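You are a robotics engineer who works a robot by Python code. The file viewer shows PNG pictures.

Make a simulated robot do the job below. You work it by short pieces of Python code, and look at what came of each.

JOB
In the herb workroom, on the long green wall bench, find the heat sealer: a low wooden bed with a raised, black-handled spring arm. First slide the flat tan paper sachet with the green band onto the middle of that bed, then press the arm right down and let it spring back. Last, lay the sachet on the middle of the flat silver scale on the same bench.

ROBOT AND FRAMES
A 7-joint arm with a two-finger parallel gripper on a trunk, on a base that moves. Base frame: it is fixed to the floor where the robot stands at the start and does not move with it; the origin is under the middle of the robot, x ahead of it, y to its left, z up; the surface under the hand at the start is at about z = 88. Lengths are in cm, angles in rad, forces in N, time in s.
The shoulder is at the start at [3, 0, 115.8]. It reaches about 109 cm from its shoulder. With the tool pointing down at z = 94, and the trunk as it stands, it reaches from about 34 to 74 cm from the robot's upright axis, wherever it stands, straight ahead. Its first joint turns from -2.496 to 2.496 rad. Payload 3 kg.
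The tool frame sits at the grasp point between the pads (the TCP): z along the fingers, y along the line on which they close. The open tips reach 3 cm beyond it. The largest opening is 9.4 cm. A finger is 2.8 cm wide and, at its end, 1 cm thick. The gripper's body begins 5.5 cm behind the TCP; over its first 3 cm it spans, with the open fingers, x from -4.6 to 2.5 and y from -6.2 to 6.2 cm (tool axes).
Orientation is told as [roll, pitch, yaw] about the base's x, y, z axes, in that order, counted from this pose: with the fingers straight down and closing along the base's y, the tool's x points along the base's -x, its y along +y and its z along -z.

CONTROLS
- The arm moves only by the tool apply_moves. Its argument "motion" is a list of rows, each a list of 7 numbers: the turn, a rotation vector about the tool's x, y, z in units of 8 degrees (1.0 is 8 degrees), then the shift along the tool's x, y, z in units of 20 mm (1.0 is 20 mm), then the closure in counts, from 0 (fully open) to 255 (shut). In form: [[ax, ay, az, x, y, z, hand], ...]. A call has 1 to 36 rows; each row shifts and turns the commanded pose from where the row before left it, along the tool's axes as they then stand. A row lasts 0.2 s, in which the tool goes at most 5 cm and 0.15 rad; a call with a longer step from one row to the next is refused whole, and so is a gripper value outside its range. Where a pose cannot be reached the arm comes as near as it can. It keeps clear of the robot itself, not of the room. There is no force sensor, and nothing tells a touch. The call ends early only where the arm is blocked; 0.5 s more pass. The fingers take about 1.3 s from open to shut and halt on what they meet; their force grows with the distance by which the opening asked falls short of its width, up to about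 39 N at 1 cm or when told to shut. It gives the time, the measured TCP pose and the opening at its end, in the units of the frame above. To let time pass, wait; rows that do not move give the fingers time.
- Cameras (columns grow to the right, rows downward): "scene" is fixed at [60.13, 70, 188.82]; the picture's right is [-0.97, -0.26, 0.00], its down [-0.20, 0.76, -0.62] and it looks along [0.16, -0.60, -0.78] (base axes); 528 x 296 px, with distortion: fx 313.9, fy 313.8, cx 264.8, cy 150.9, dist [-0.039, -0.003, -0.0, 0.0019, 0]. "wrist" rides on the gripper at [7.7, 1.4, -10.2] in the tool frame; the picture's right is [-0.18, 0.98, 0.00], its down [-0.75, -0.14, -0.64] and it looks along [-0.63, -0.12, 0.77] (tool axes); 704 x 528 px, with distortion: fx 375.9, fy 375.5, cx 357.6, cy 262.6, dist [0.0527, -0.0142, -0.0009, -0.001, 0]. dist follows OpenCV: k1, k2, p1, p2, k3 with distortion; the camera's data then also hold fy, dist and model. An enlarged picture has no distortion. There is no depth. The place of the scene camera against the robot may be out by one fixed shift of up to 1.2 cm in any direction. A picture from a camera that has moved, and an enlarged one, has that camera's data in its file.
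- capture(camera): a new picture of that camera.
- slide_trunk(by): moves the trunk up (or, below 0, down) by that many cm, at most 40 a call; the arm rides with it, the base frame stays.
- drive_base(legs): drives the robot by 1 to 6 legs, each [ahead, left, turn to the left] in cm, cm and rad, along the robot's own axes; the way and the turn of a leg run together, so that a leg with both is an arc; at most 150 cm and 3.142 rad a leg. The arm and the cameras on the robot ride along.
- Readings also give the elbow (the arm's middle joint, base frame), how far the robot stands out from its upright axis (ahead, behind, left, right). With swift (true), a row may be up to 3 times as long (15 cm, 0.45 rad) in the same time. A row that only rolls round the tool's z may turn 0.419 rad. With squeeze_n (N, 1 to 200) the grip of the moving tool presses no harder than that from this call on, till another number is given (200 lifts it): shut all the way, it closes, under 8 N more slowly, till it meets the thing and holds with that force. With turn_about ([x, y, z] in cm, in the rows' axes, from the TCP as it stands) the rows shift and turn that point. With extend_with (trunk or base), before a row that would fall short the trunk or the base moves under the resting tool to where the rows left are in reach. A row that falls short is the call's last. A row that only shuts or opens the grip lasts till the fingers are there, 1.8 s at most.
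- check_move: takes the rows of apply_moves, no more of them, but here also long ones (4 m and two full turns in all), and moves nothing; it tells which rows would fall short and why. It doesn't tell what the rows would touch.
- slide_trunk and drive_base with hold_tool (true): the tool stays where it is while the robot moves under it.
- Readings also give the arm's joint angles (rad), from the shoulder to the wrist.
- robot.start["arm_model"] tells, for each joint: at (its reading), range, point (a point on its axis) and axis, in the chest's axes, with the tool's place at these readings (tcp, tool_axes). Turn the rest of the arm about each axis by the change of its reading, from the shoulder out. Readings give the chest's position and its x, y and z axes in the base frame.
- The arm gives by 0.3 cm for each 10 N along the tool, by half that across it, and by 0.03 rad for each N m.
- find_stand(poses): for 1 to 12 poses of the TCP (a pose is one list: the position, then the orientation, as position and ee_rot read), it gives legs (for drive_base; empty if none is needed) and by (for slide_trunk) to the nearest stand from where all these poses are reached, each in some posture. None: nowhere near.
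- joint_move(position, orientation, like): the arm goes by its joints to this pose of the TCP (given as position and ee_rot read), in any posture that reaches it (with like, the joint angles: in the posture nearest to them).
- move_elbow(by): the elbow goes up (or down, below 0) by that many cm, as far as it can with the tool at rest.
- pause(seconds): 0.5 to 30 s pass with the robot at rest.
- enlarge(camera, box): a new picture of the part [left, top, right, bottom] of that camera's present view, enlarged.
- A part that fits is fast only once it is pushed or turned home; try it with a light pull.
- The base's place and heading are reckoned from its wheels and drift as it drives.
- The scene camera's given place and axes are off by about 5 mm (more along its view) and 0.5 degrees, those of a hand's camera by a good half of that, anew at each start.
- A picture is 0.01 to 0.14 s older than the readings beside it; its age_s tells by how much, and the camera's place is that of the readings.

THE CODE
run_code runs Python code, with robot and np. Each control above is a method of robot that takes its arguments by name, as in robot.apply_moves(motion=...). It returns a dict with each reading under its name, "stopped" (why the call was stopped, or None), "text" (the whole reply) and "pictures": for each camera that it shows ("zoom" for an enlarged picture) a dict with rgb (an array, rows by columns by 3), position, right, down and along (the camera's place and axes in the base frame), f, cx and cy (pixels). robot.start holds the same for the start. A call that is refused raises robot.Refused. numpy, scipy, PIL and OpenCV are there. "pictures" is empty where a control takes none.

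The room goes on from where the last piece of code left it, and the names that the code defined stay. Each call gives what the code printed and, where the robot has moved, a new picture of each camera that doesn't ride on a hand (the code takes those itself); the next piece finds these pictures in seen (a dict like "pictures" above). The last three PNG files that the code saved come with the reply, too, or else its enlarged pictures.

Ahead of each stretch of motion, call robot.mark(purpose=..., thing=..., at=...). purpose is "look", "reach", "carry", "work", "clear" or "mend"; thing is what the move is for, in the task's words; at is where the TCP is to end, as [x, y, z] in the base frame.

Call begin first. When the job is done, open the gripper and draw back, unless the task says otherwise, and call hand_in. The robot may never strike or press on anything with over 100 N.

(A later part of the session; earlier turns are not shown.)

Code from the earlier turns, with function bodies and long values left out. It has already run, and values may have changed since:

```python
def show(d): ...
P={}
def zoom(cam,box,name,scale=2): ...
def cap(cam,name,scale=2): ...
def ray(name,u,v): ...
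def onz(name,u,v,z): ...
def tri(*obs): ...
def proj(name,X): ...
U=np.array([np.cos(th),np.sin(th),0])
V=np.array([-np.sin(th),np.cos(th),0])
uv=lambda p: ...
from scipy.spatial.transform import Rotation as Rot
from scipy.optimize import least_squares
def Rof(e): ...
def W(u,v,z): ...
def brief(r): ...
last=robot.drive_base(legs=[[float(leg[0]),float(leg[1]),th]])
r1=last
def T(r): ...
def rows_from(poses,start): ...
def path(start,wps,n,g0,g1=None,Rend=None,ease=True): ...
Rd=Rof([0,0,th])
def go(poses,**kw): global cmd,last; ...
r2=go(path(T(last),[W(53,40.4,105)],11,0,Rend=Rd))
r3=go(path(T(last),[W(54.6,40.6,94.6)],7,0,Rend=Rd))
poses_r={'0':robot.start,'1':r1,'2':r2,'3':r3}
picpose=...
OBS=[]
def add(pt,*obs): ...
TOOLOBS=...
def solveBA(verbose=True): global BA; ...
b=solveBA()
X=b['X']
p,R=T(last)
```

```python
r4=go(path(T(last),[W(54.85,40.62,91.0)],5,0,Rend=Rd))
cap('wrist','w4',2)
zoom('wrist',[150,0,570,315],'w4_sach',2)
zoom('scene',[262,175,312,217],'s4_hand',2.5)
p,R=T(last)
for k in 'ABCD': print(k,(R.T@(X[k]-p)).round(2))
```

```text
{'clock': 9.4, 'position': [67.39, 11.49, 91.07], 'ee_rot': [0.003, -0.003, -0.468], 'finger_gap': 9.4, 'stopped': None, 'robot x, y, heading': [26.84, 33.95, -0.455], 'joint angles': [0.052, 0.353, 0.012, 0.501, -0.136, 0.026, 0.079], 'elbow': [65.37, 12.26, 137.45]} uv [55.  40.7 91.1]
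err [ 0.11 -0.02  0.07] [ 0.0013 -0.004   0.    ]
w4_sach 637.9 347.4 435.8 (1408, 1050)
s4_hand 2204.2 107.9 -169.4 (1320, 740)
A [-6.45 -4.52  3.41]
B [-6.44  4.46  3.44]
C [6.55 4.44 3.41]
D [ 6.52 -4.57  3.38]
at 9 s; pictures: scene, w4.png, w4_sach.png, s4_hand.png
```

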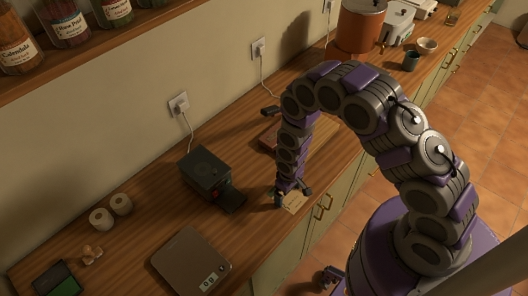

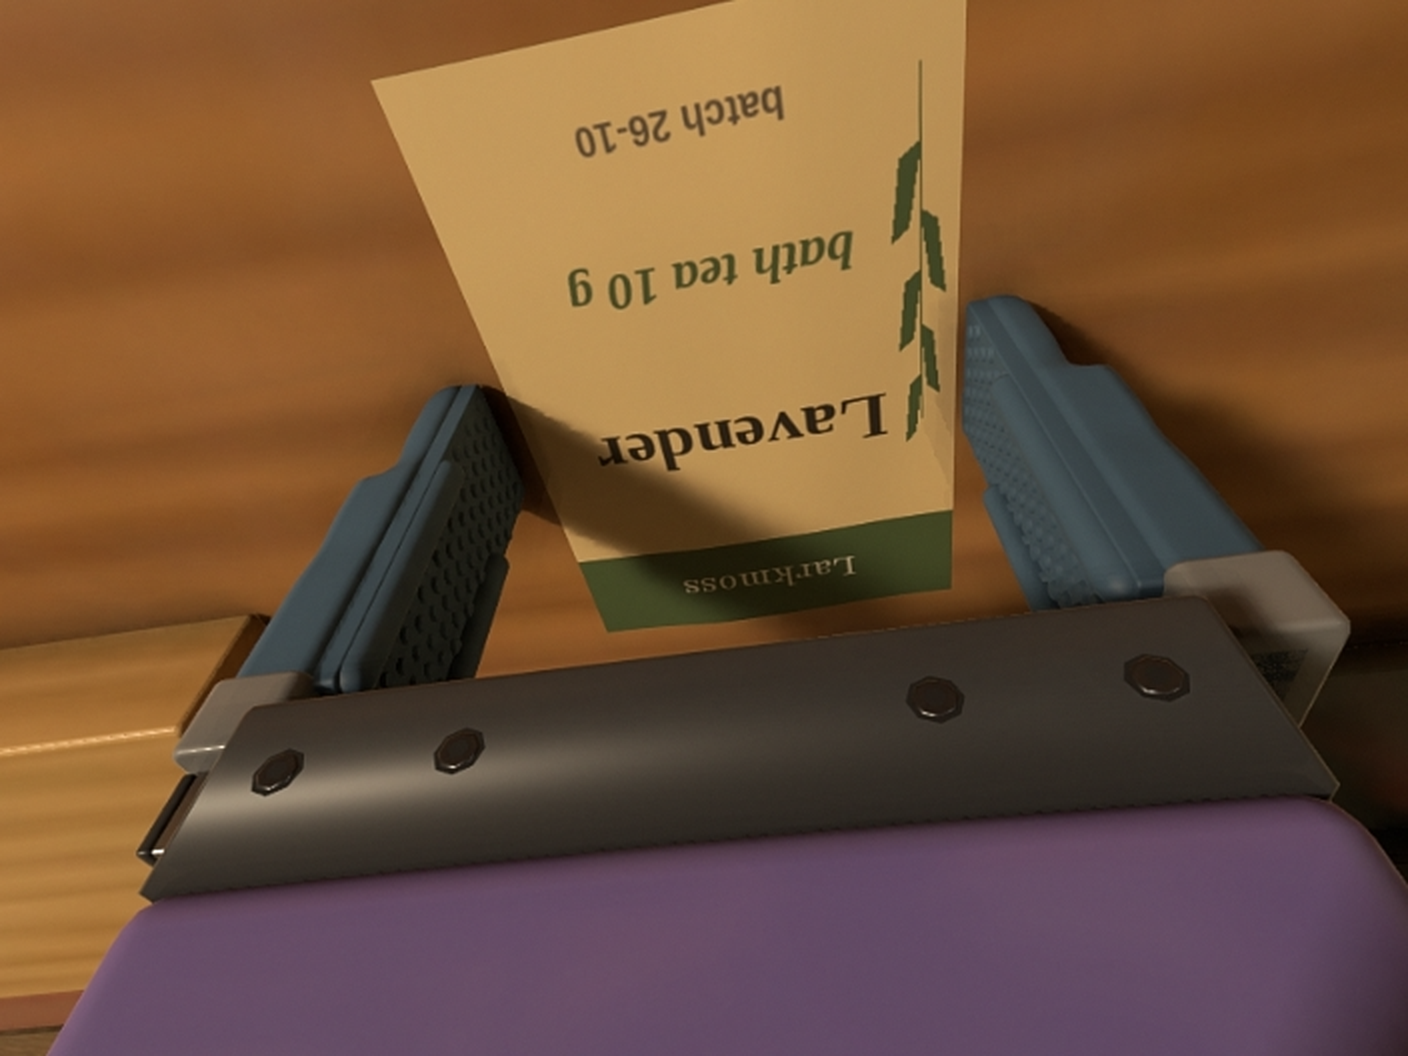

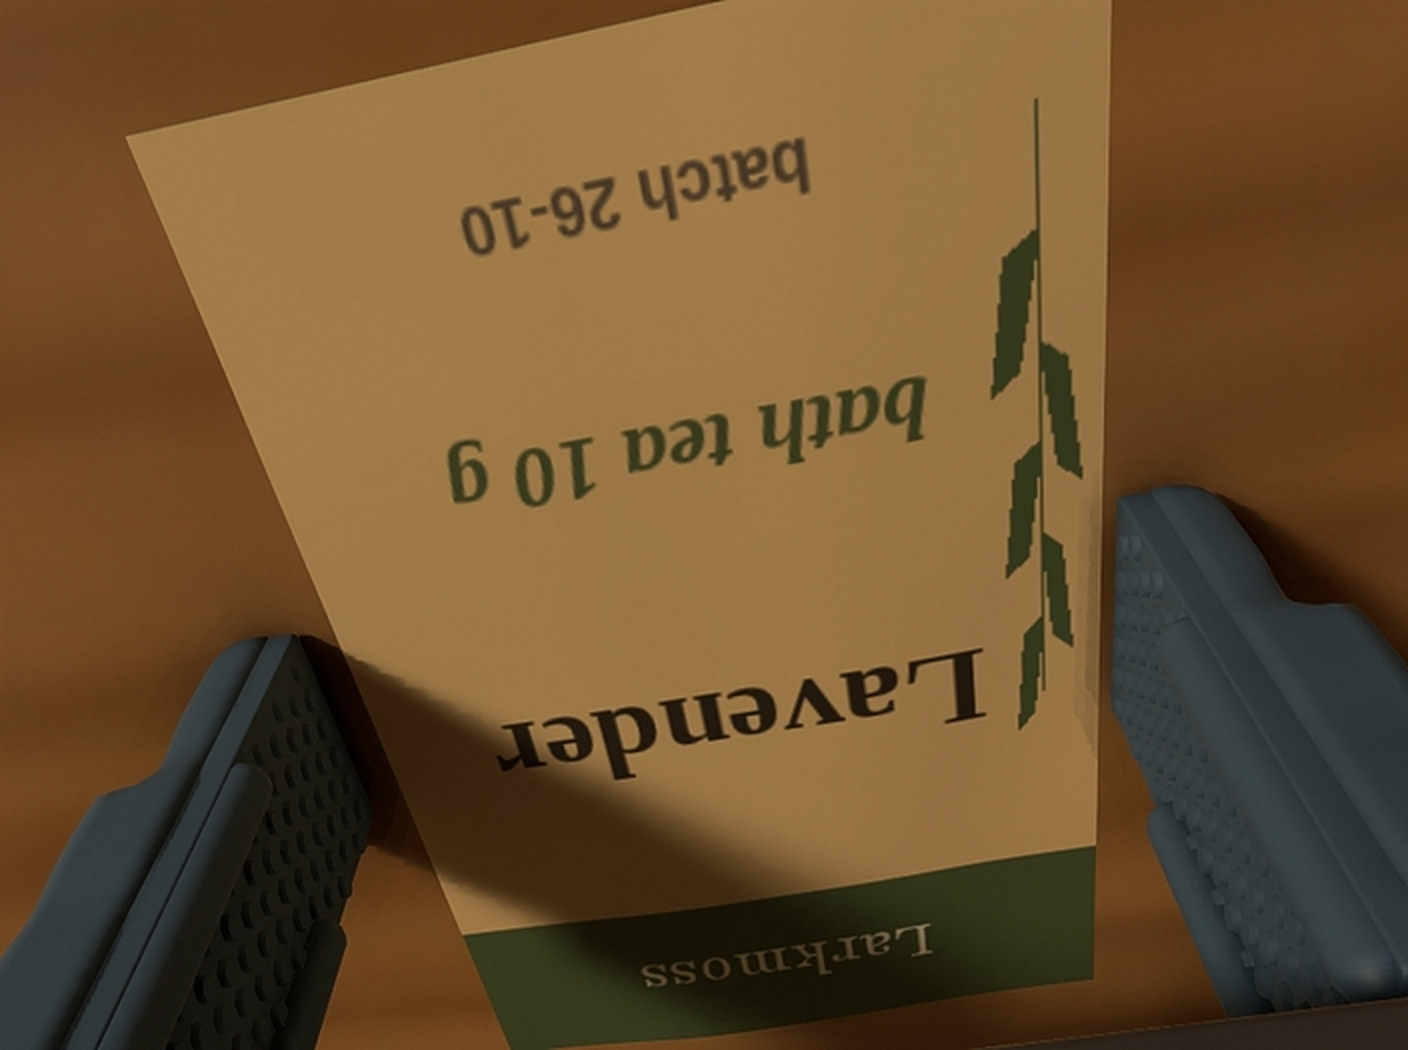

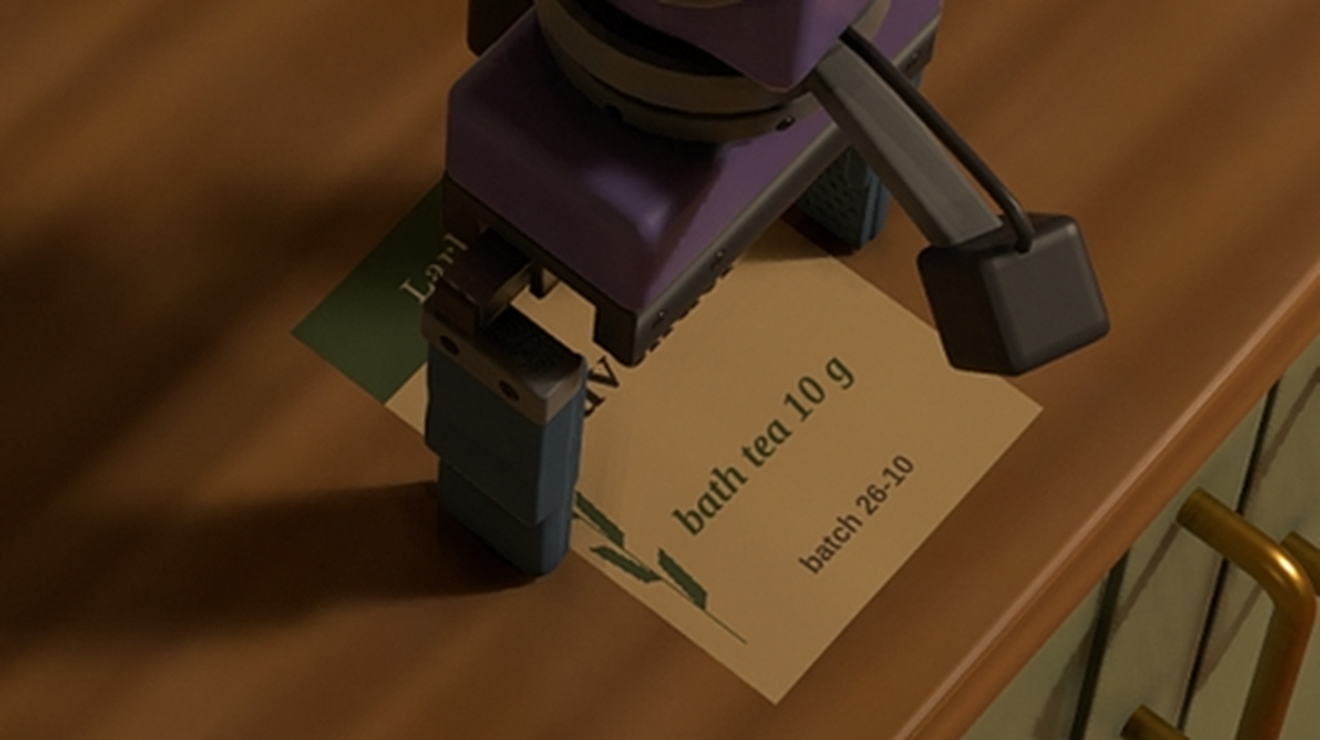

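```python
p,R=T(last)
q=np.array([p[0],p[1],90.52])+0.02*V
ps=path(T(last),[q],2,0,Rend=Rd)
ps+= [(q,Rd,0),(q,Rd,255)]
r5=go(ps,squeeze_n=8)
cap('wrist','w5',2)
zoom('wrist',[150,0,570,315],'w5_sach',2)
zoom('scene',[262,175,312,217],'s5_hand',2.5)
```

```text
{'clock': 11.3, 'position': [67.38, 11.49, 91.03], 'ee_rot': [-0.003, 0.002, -0.466], 'finger_gap': 7.51, 'stopped': 'stopped in row 4: the arm was blocked; the commanded pose is now the measured one', 'robot x, y, heading': [26.85, 33.95, -0.455], 'joint angles': [0.051, 0.353, 0.012, 0.499, -0.134, 0.03, 0.08], 'elbow': [65.42, 12.47, 137.3]} uv [55.  40.6 91. ]
err [-0.02 -0.02  0.51] [-0.0018  0.0031  0.002 ]
w5_sach 637.9 347.4 435.8 (1408, 1050)
s5_hand 2204.2 107.9 -169.4 (1320, 740)
at 11 s; pictures: scene, w5.png, w5_sach.png, s5_hand.png
```

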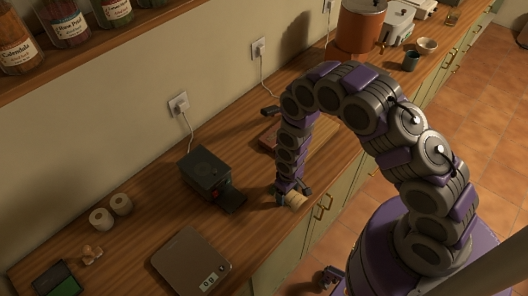

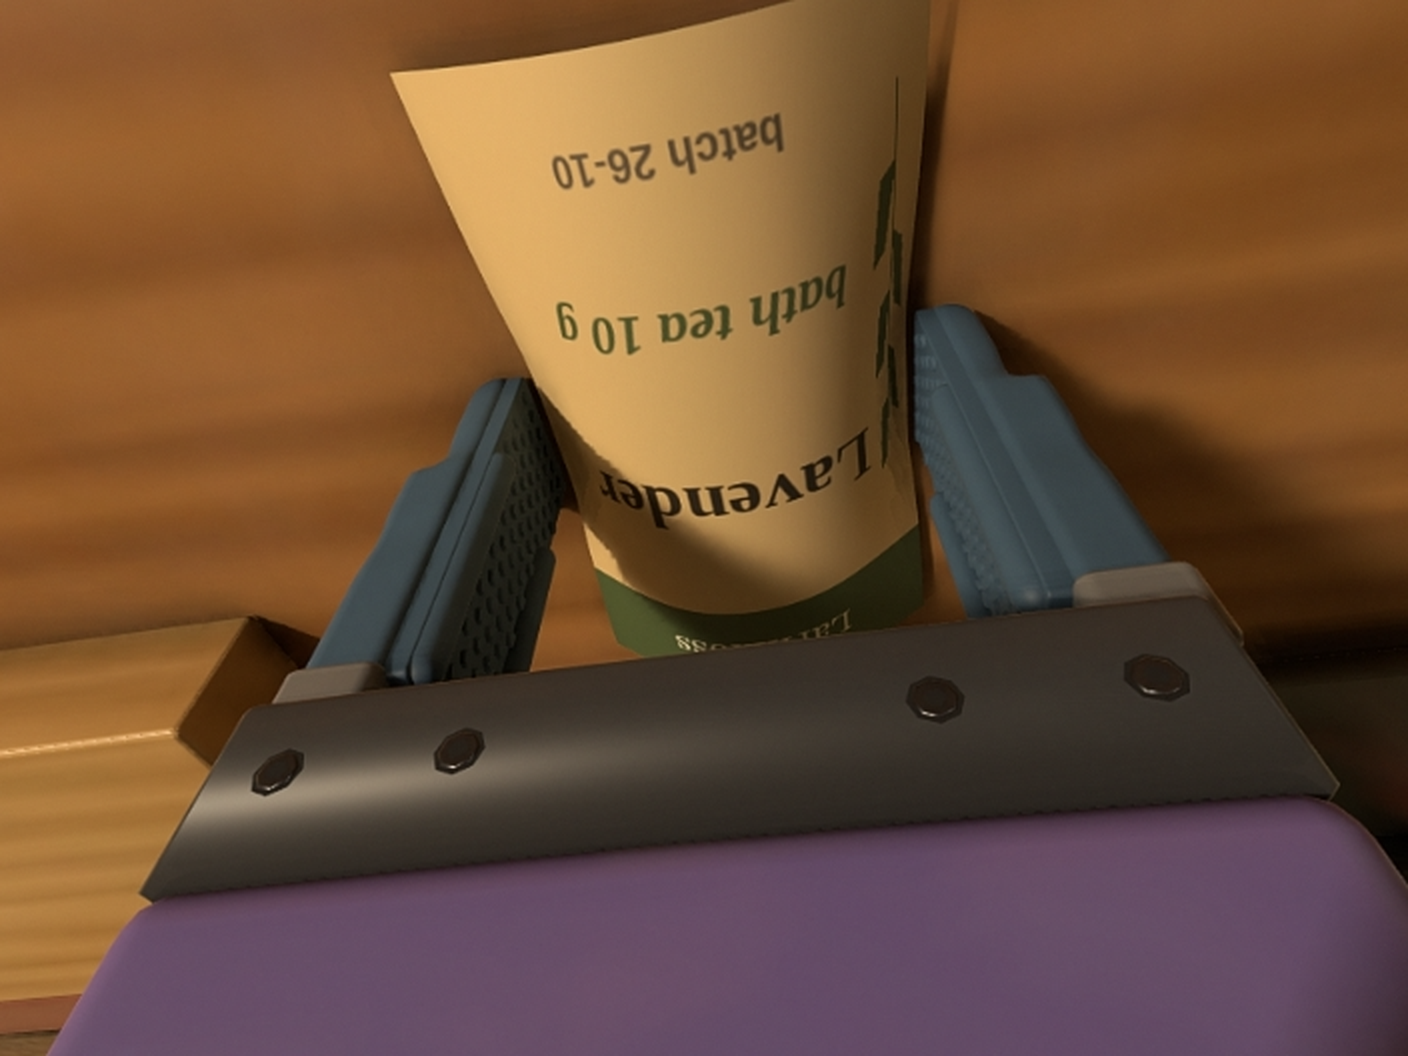

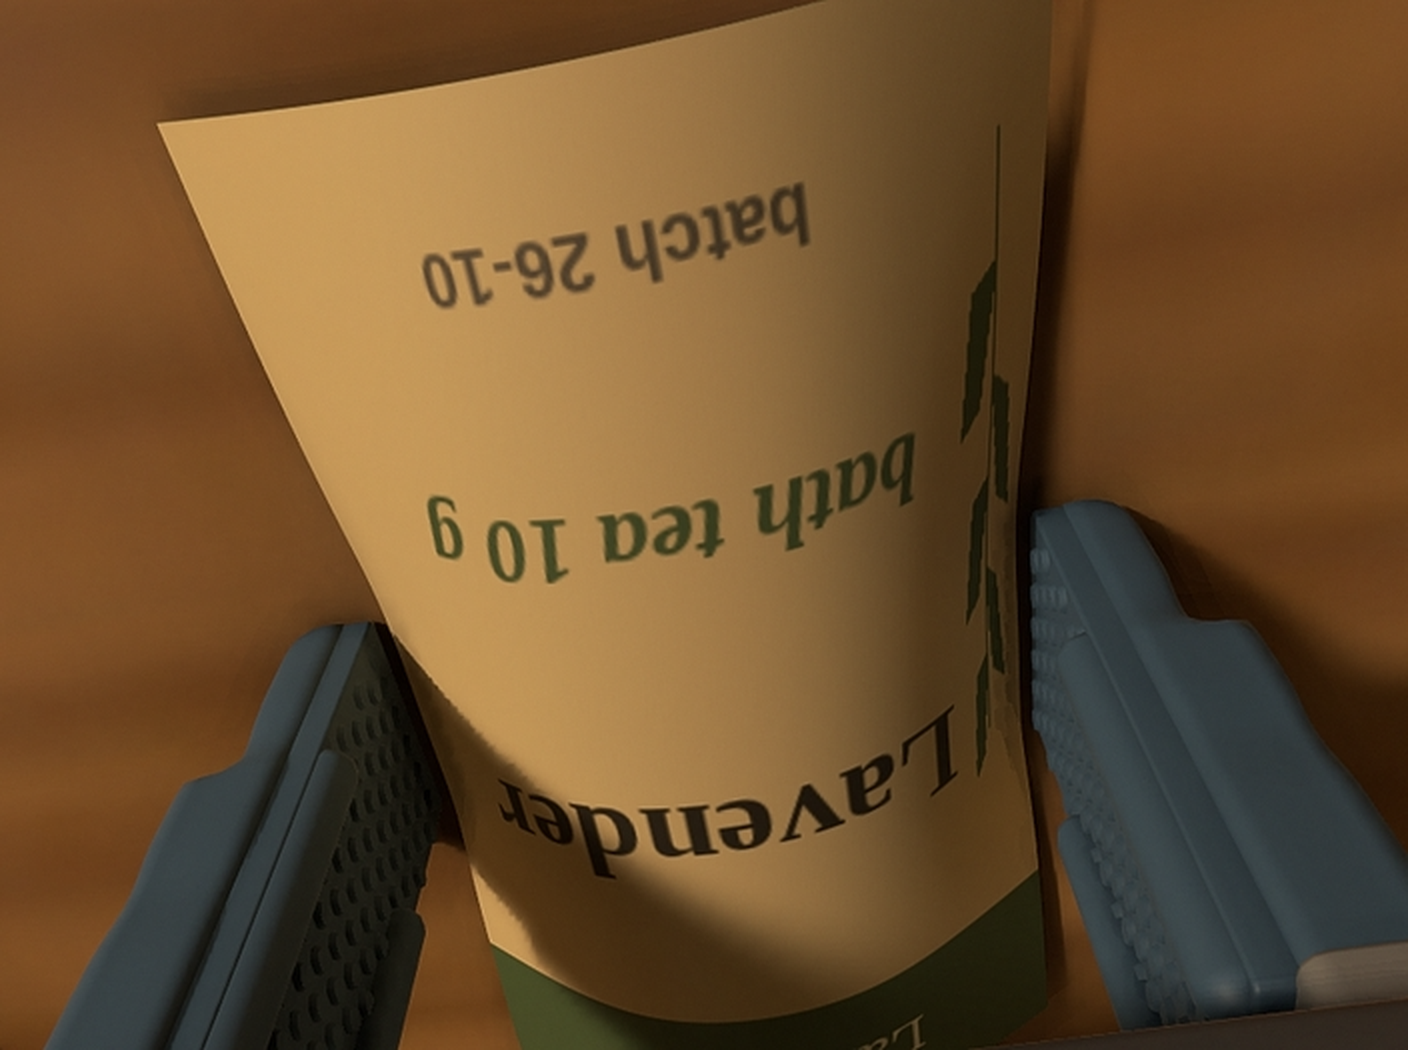

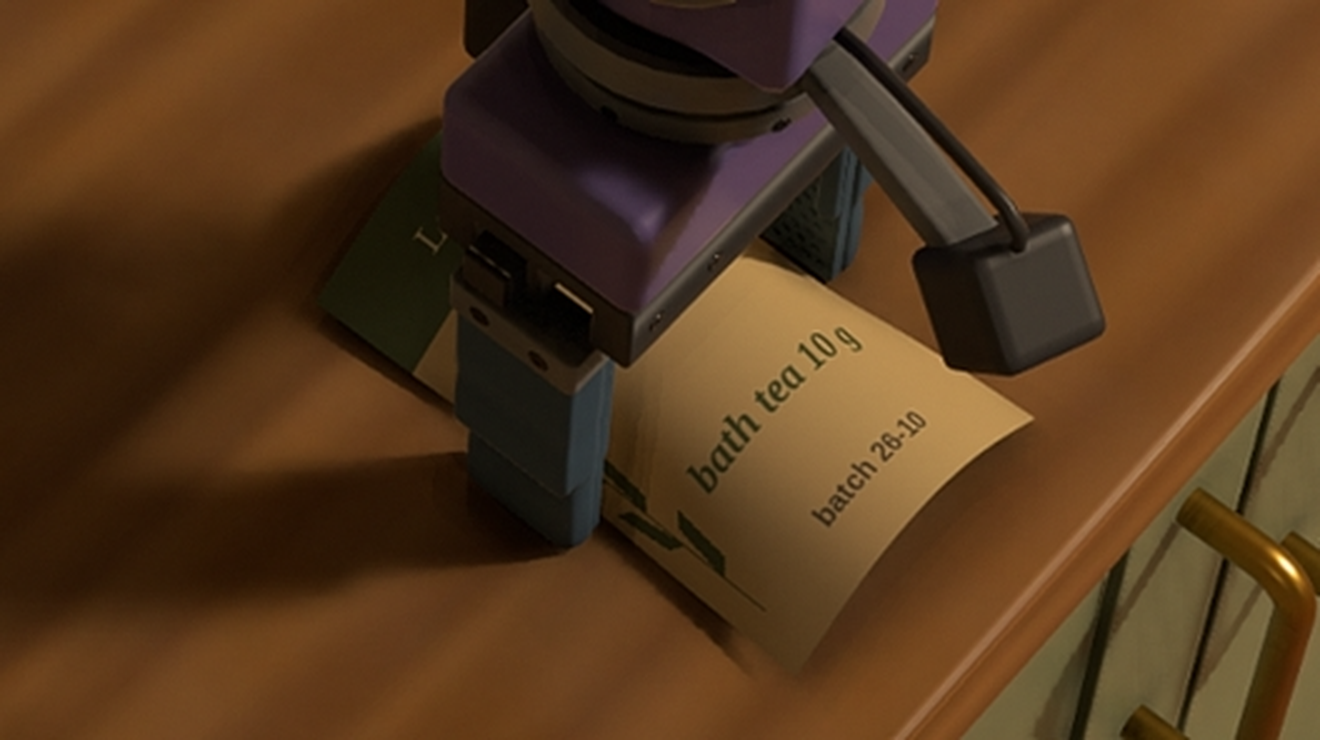

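```python
print(last['text'])
cap('wrist','w5b',2)
print(np.abs(P['w5b']['rgb'].astype(float)-P['w5']['rgb']).mean())
zoom('wrist',[220,160,350,290],'w5_l',2)
zoom('wrist',[400,130,530,260],'w5_r',2)
```

```text
clock: 11.3
position: [67.38, 11.49, 91.03]
ee_rot: [-0.003, 0.002, -0.466]
finger_gap: 7.51
joint angles: [0.051, 0.353, 0.012, 0.499, -0.134, 0.03, 0.08]
elbow: [65.42, 12.47, 137.3]
joints allow a turn about the tool's z of: [4.014, -3.84]
trunk travel left (down, up): [-25.0, 14.0]
robot x, y, heading: [26.85, 33.95, -0.455]
stands out: [51.0, 28.8, 25.4, 25.9]
chest position: [27.12, 33.75, 124.25]
chest axes: [[0.8998, -0.4362, -0.0022], [0.4362, 0.8998, -0.0005], [0.0022, -0.0006, 1.0]]
stopped in row 4: the arm was blocked; the commanded pose is now the measured one
0.8862354008838383
w5_l 1521.9 643.5 413.7 (1408, 1050)
w5_r 1526.6 -80.7 534.8 (1408, 1050)
at 11 s; pictures: w5b.png, w5_l.png, w5_r.png
```

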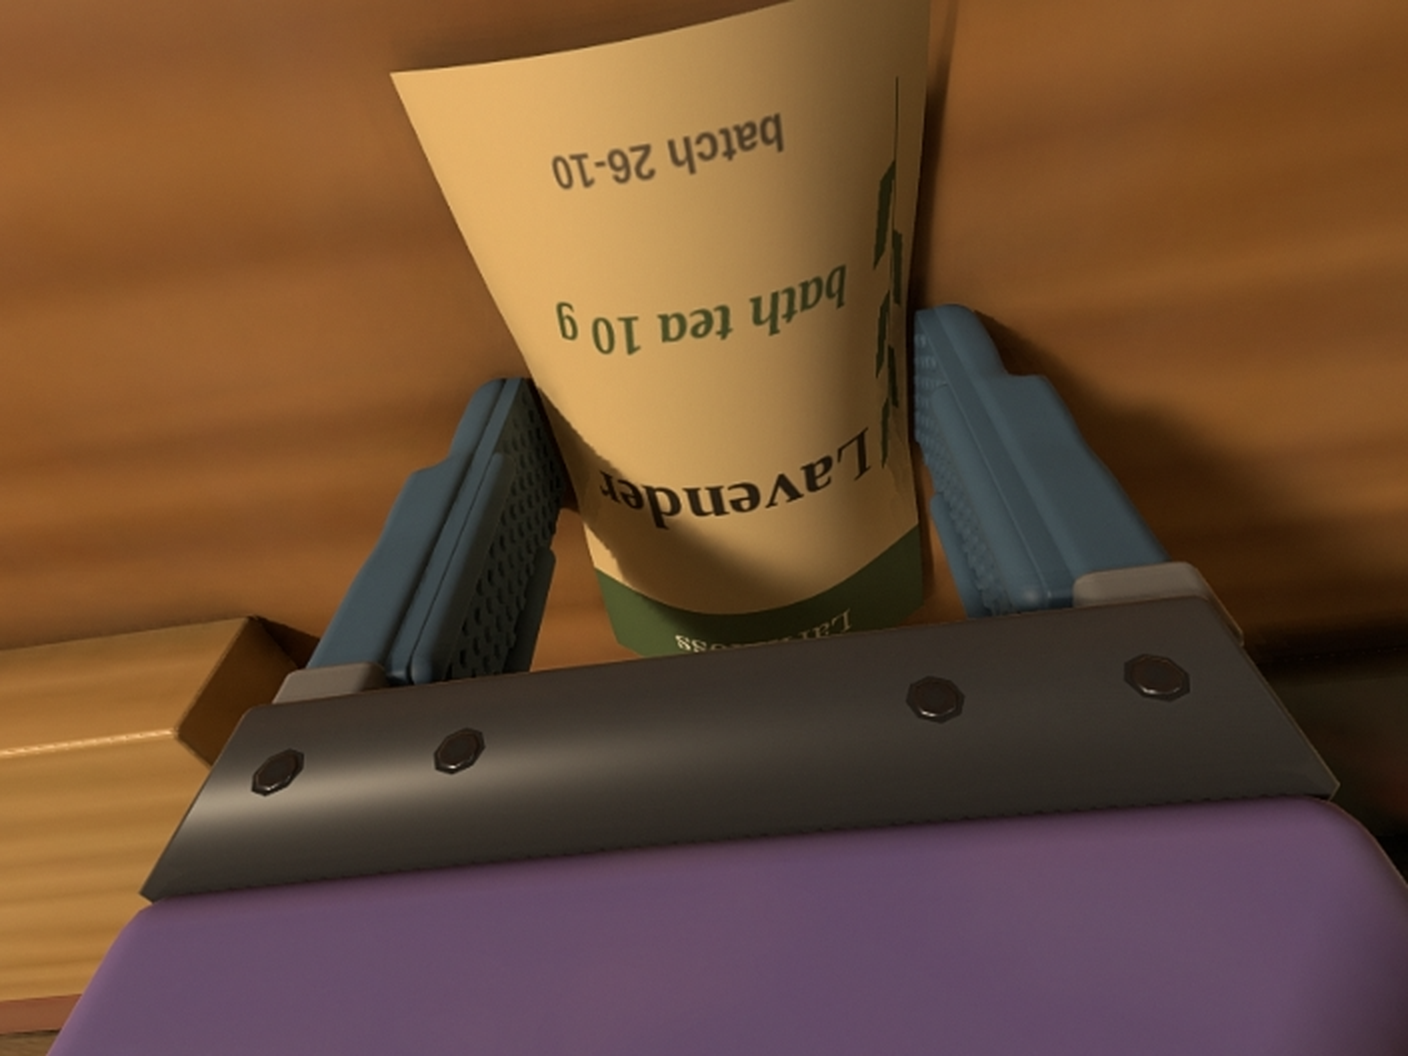

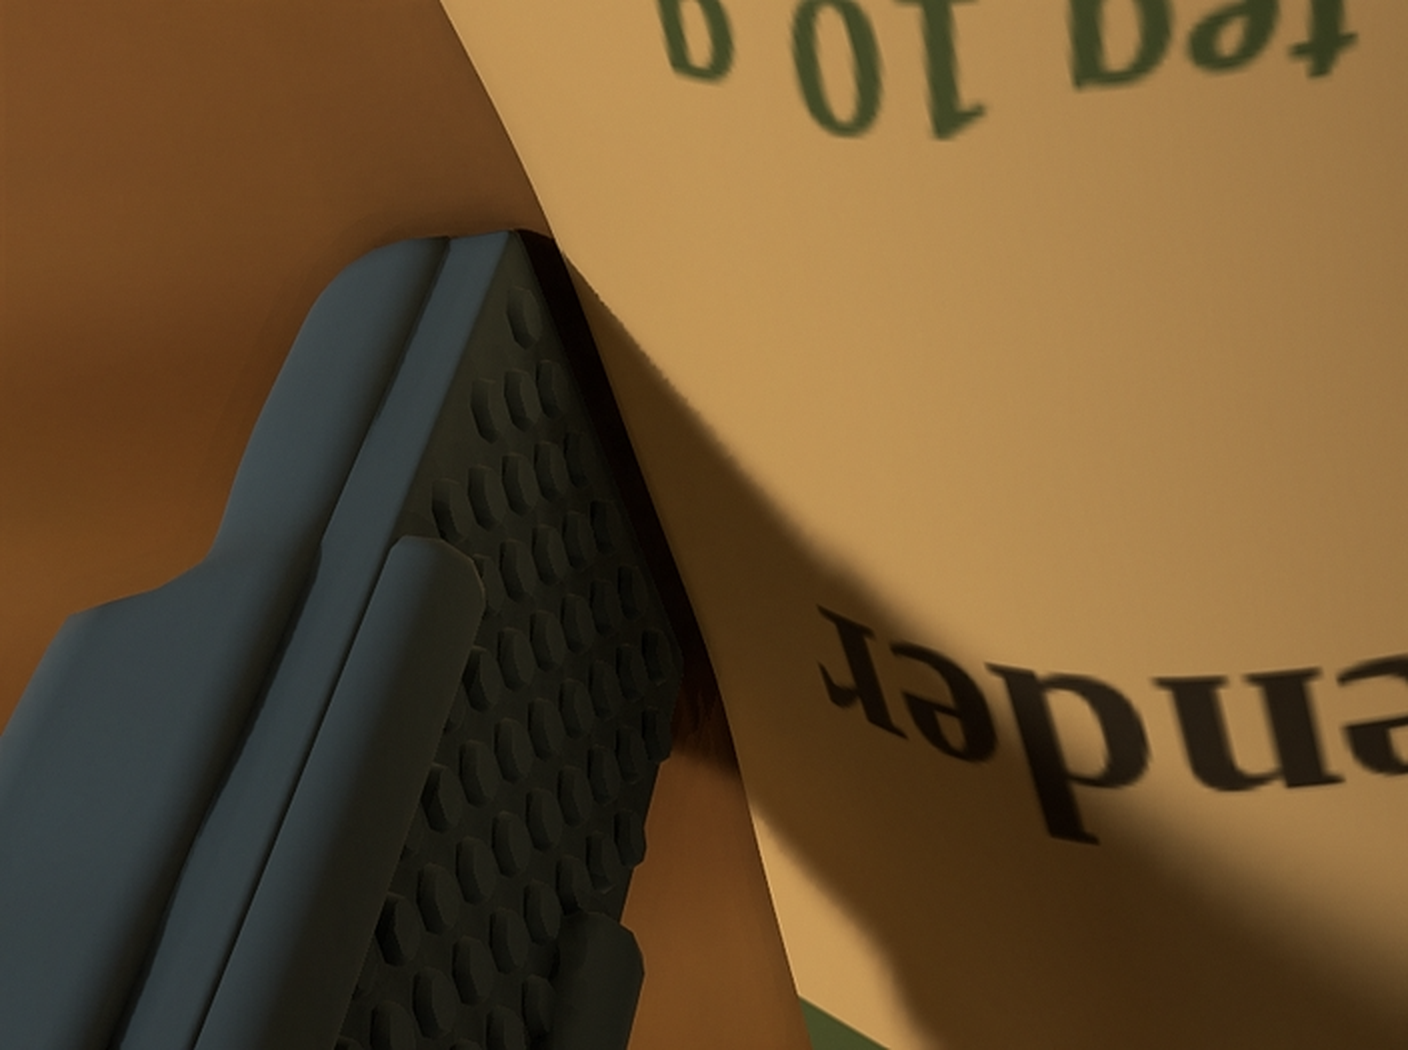

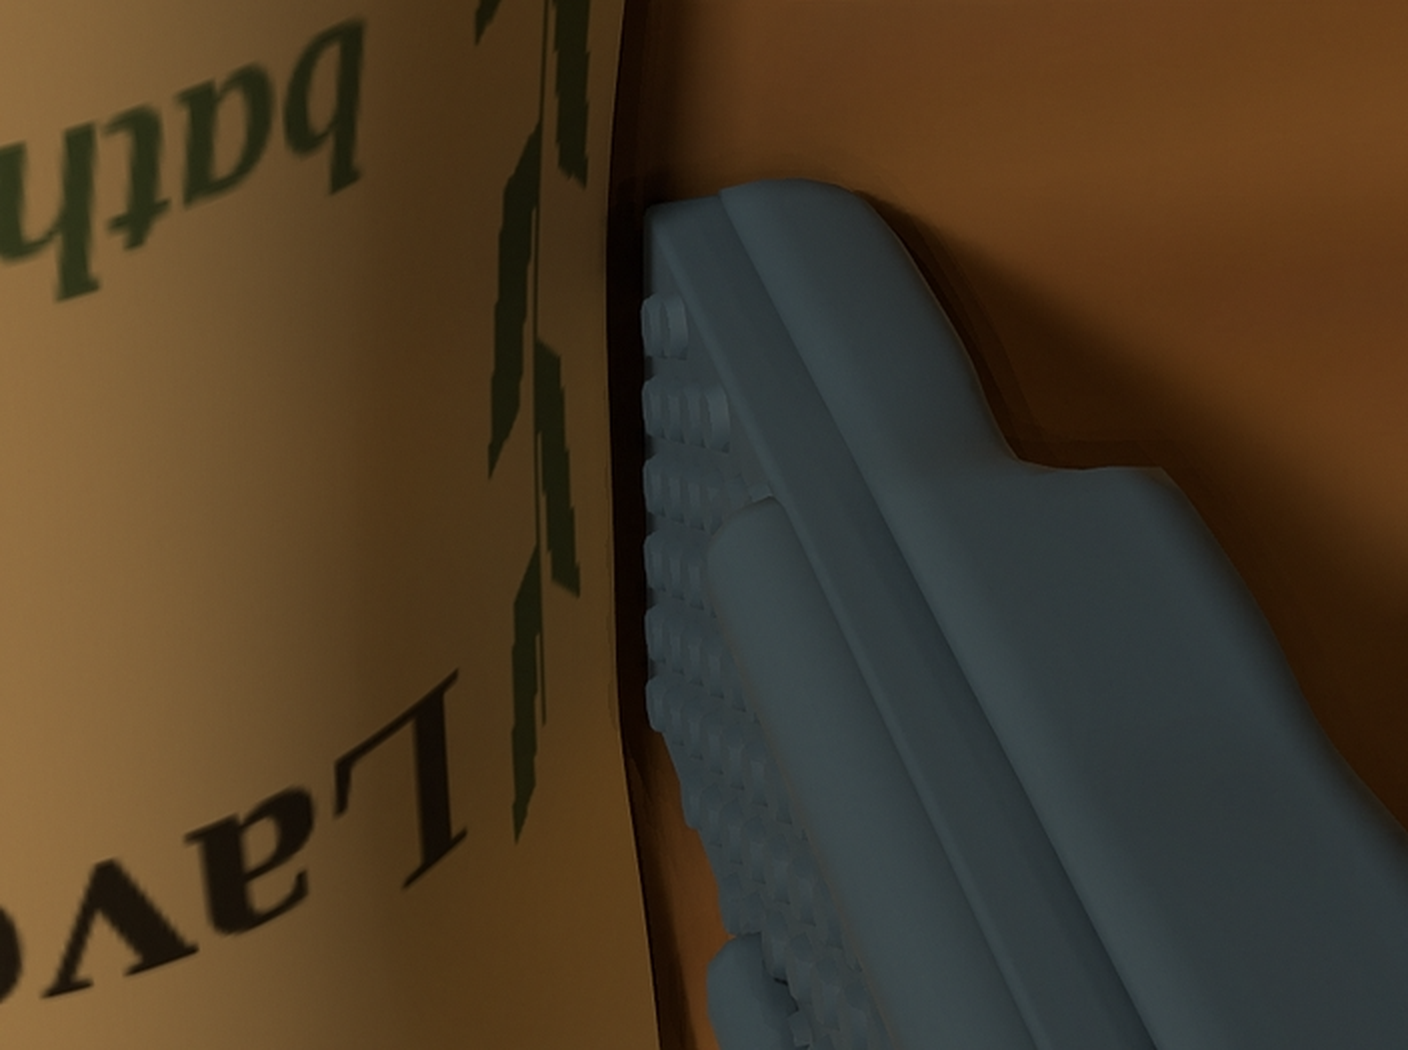

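```python
G=63
robot.mark(purpose='carry',thing='tan paper sachet onto the sealer bed',at=W(66.6,14.0,94.4).round(1).tolist())
r6=go(path(T(last),[W(55,40.5,93.5),W(55.2,39.0,97.0)],7,G,Rend=Rd))
cap('wrist','w6',2)
zoom('scene',[255,160,325,220],'s6_hand',2.5)
```

```text
{'clock': 14.2, 'position': [66.71, 10.12, 97.01], 'ee_rot': [-0.003, 0.001, -0.466], 'finger_gap': 7.07, 'stopped': None, 'robot x, y, heading': [26.84, 33.95, -0.455], 'joint angles': [0.082, 0.298, 0.023, 0.513, -0.155, 0.063, 0.052], 'elbow': [63.25, 11.72, 142.84]} uv [55.  39.1 97. ]
err [-0.15  0.21  0.01] [-0.0022  0.0022  0.002 ]
s6_hand 1543.3 139.8 -44.7 (1320, 740)
at 14 s; pictures: scene, w6.png, s6_hand.png
```

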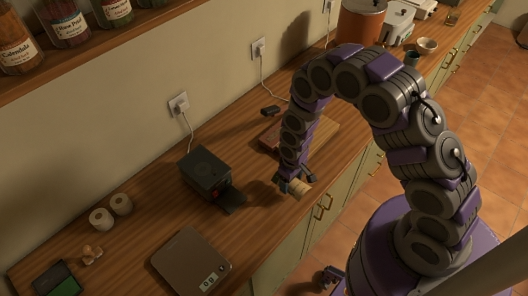

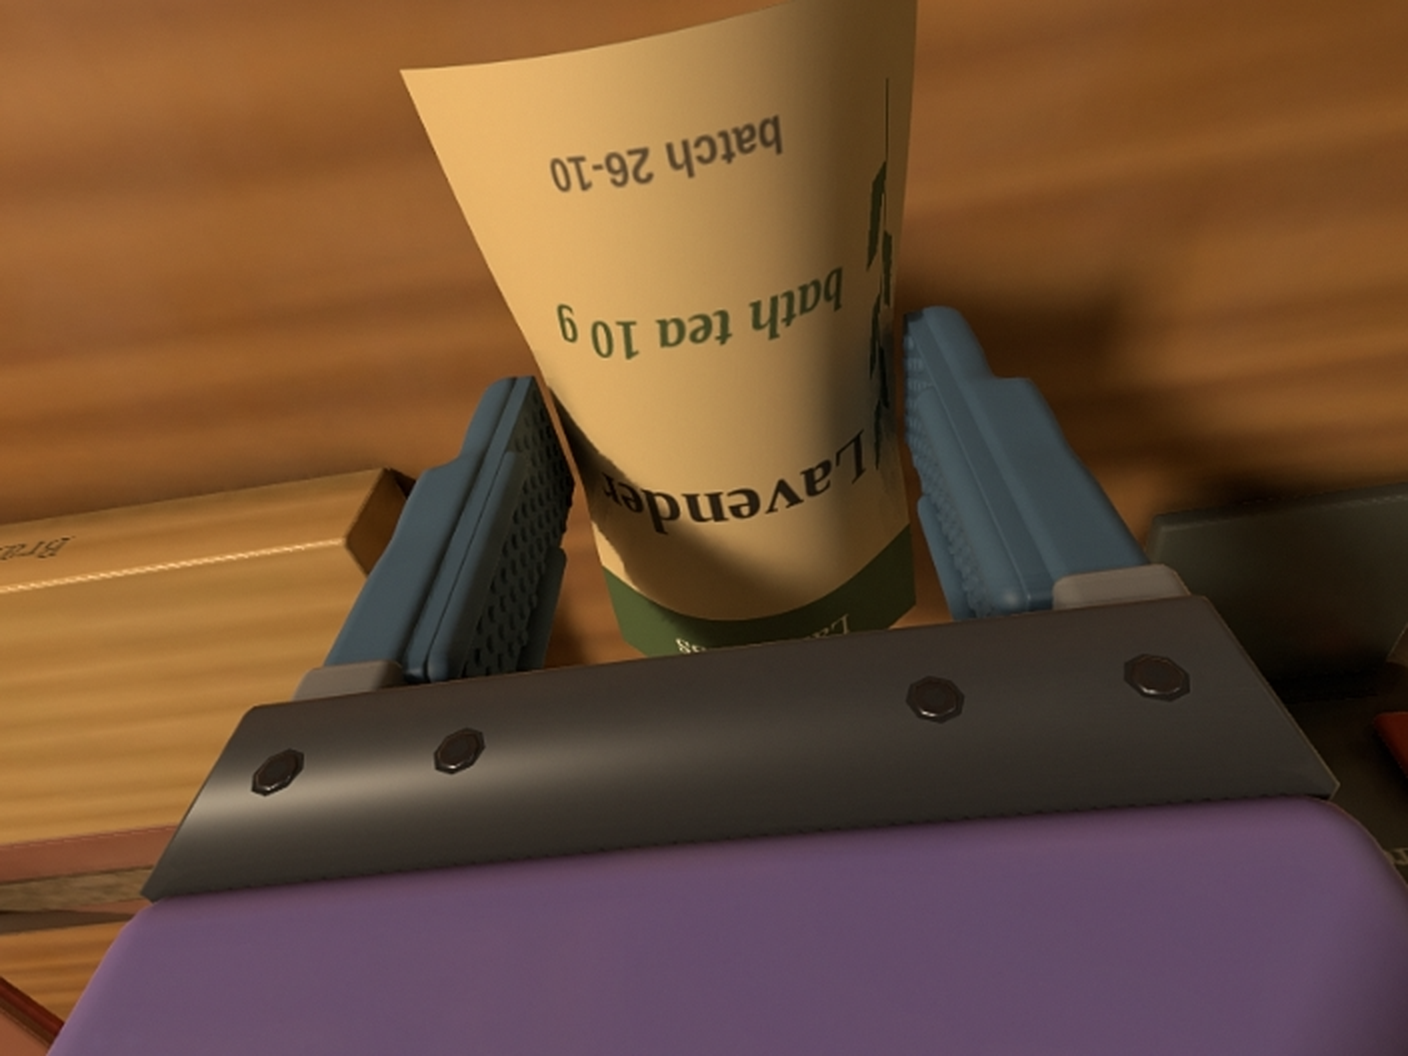

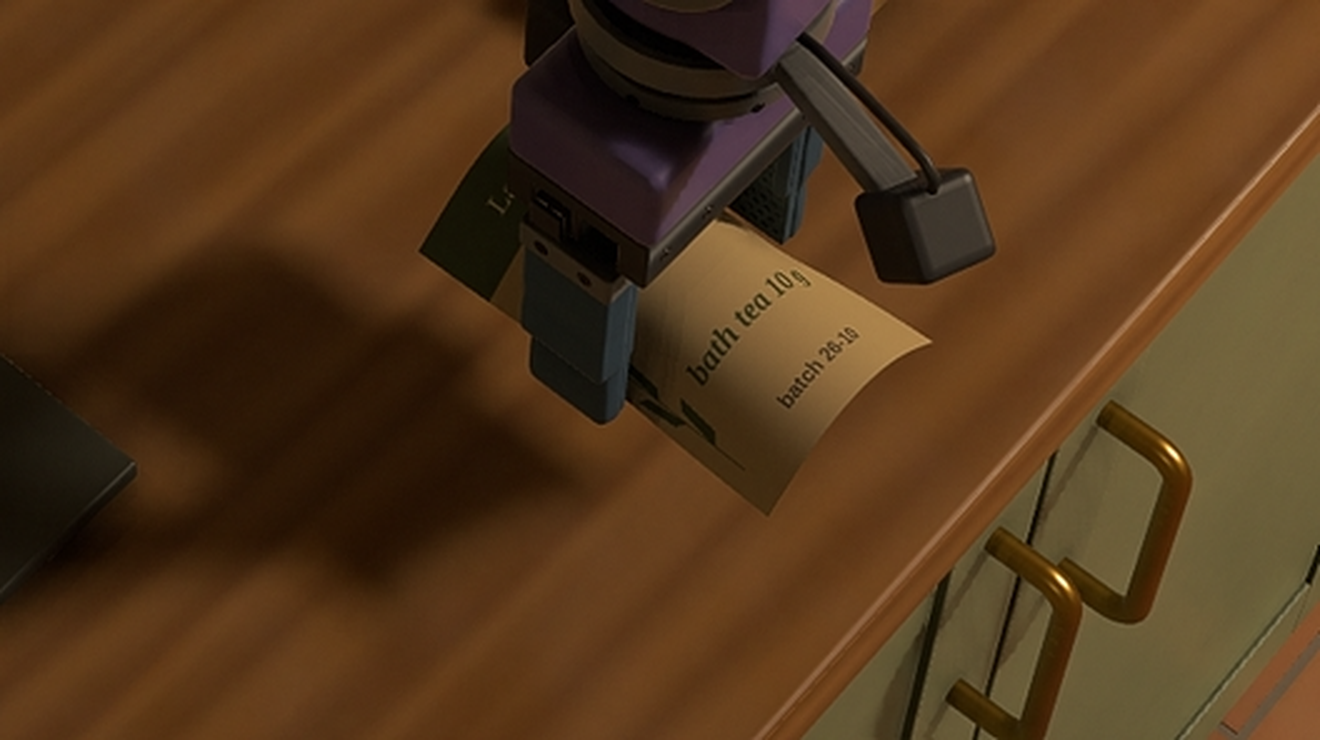

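```python
poses_r.update({'4':r4,'6':r6}); picpose.update({'w4':'4','w4_sach':'4','w6':'6'})
add('b3',('w6',345,541),('w4',178,733)); add('b3low',('w6',388,468),('w4',252,616))
add('D',('w4_sach',126,136)); add('gA',('w4_sach',465,935)); add('gB',('w4_sach',1096,846)); add('B',('w4_sach',1093,979)); add('stem',('w4_sach',1036,98))
b=solveBA()
```

```text
cost 14.776863289726196 279
wt [-0.0149 -0.2391 -0.0266] [0.0473 0.0458 0.0636]
wr [ 0.0026 -0.003  -0.0033] [0.0018 0.002  0.0028]
st [-0.0073  0.0923  0.0942] [0.3497 0.3136 0.1753]
sr [ 0.008  -0.0027 -0.0053] [0.0026 0.0019 0.0033]
ot [-0.0853 -0.2639  0.0026] [0.1455 0.1669 0.0024]
fw 0.9819 0.0154
0 [-0.    -0.001  0.01   0.    -0.     0.   ]
1 [ 0.005  0.002 -0.009 -0.001 -0.     0.   ]
2 [ 0.01  -0.015 -0.008  0.    -0.    -0.   ]
3 [-0.007  0.029 -0.029  0.001  0.     0.   ]
4 [-0.009 -0.011  0.031 -0.    -0.    -0.001]
6 [ 0.001 -0.004  0.004 -0.     0.     0.   ]
A [61.45 36.15 87.6 ] [0.06 0.06 0.09]
B [61.44 45.14 87.6 ] [0.06 0.05 0.09]
C [48.42 45.13 87.59] [0.05 0.05 0.09]
D [48.45 36.1  87.59] [0.04 0.05 0.09]
H [70.94 82.79 89.29] [0.18 0.16 0.19]
b1 [71.83  0.65 91.14] [0.15 0.14 0.14]
b2 [59.12  0.68 91.14] [0.14 0.13 0.14]
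b3 [59.1  27.47 91.14] [0.08 0.11 0.13]
b3low [59.05 27.49 87.68] [0.08 0.12 0.15]
b4 [71.78 27.59 91.14] [0.11 0.1  0.14]
gA [58.85 36.15 87.6 ] [0.05 0.05 0.09]
gB [58.82 45.14 87.6 ] [0.06 0.05 0.09]
piv [73.54 -2.44 93.39] [0.16 0.26 0.35]
r [70.94 78.97 89.28] [0.17 0.15 0.19]
st1 [74.83 27.63 91.2 ] [0.12 0.11 0.19]
st2 [77.21 27.67 91.21] [0.12 0.12 0.19]
stem [49.7  44.46 87.53] [0.05 0.04 0.11]
at 14 s; pictures: none, as the robot has not moved
```

```python
ps=path(T(last),[W(55.6,28,96.9),W(57.5,18,96.0),W(61,14.5,95.0),W(66.5,14.1,94.5)],17,G,Rend=Rd)
r7=go(ps)
cap('wrist','w7',2)
zoom('scene',[255,95,345,172],'s7_hand',2.5)
```

```text
{'clock': 17.9, 'position': [63.11, -16.6, 94.64], 'ee_rot': [0.008, 0.005, -0.471], 'finger_gap': 7.07, 'stopped': 'stopped in row 17: the arm was blocked; the commanded pose is now the measured one', 'robot x, y, heading': [26.84, 33.95, -0.455], 'joint angles': [0.225, 0.412, 0.255, 0.281, -0.23, 0.253, -0.518], 'elbow': [54.95, -4.92, 136.52]} uv [63.8 13.7 94.6]
err [-2.6   0.81  0.14] [ 0.0094  0.0008 -0.003 ]
s7_hand 1203.2 128.8 214.9 (1320, 740)
at 18 s; pictures: scene, w7.png, s7_hand.png
```

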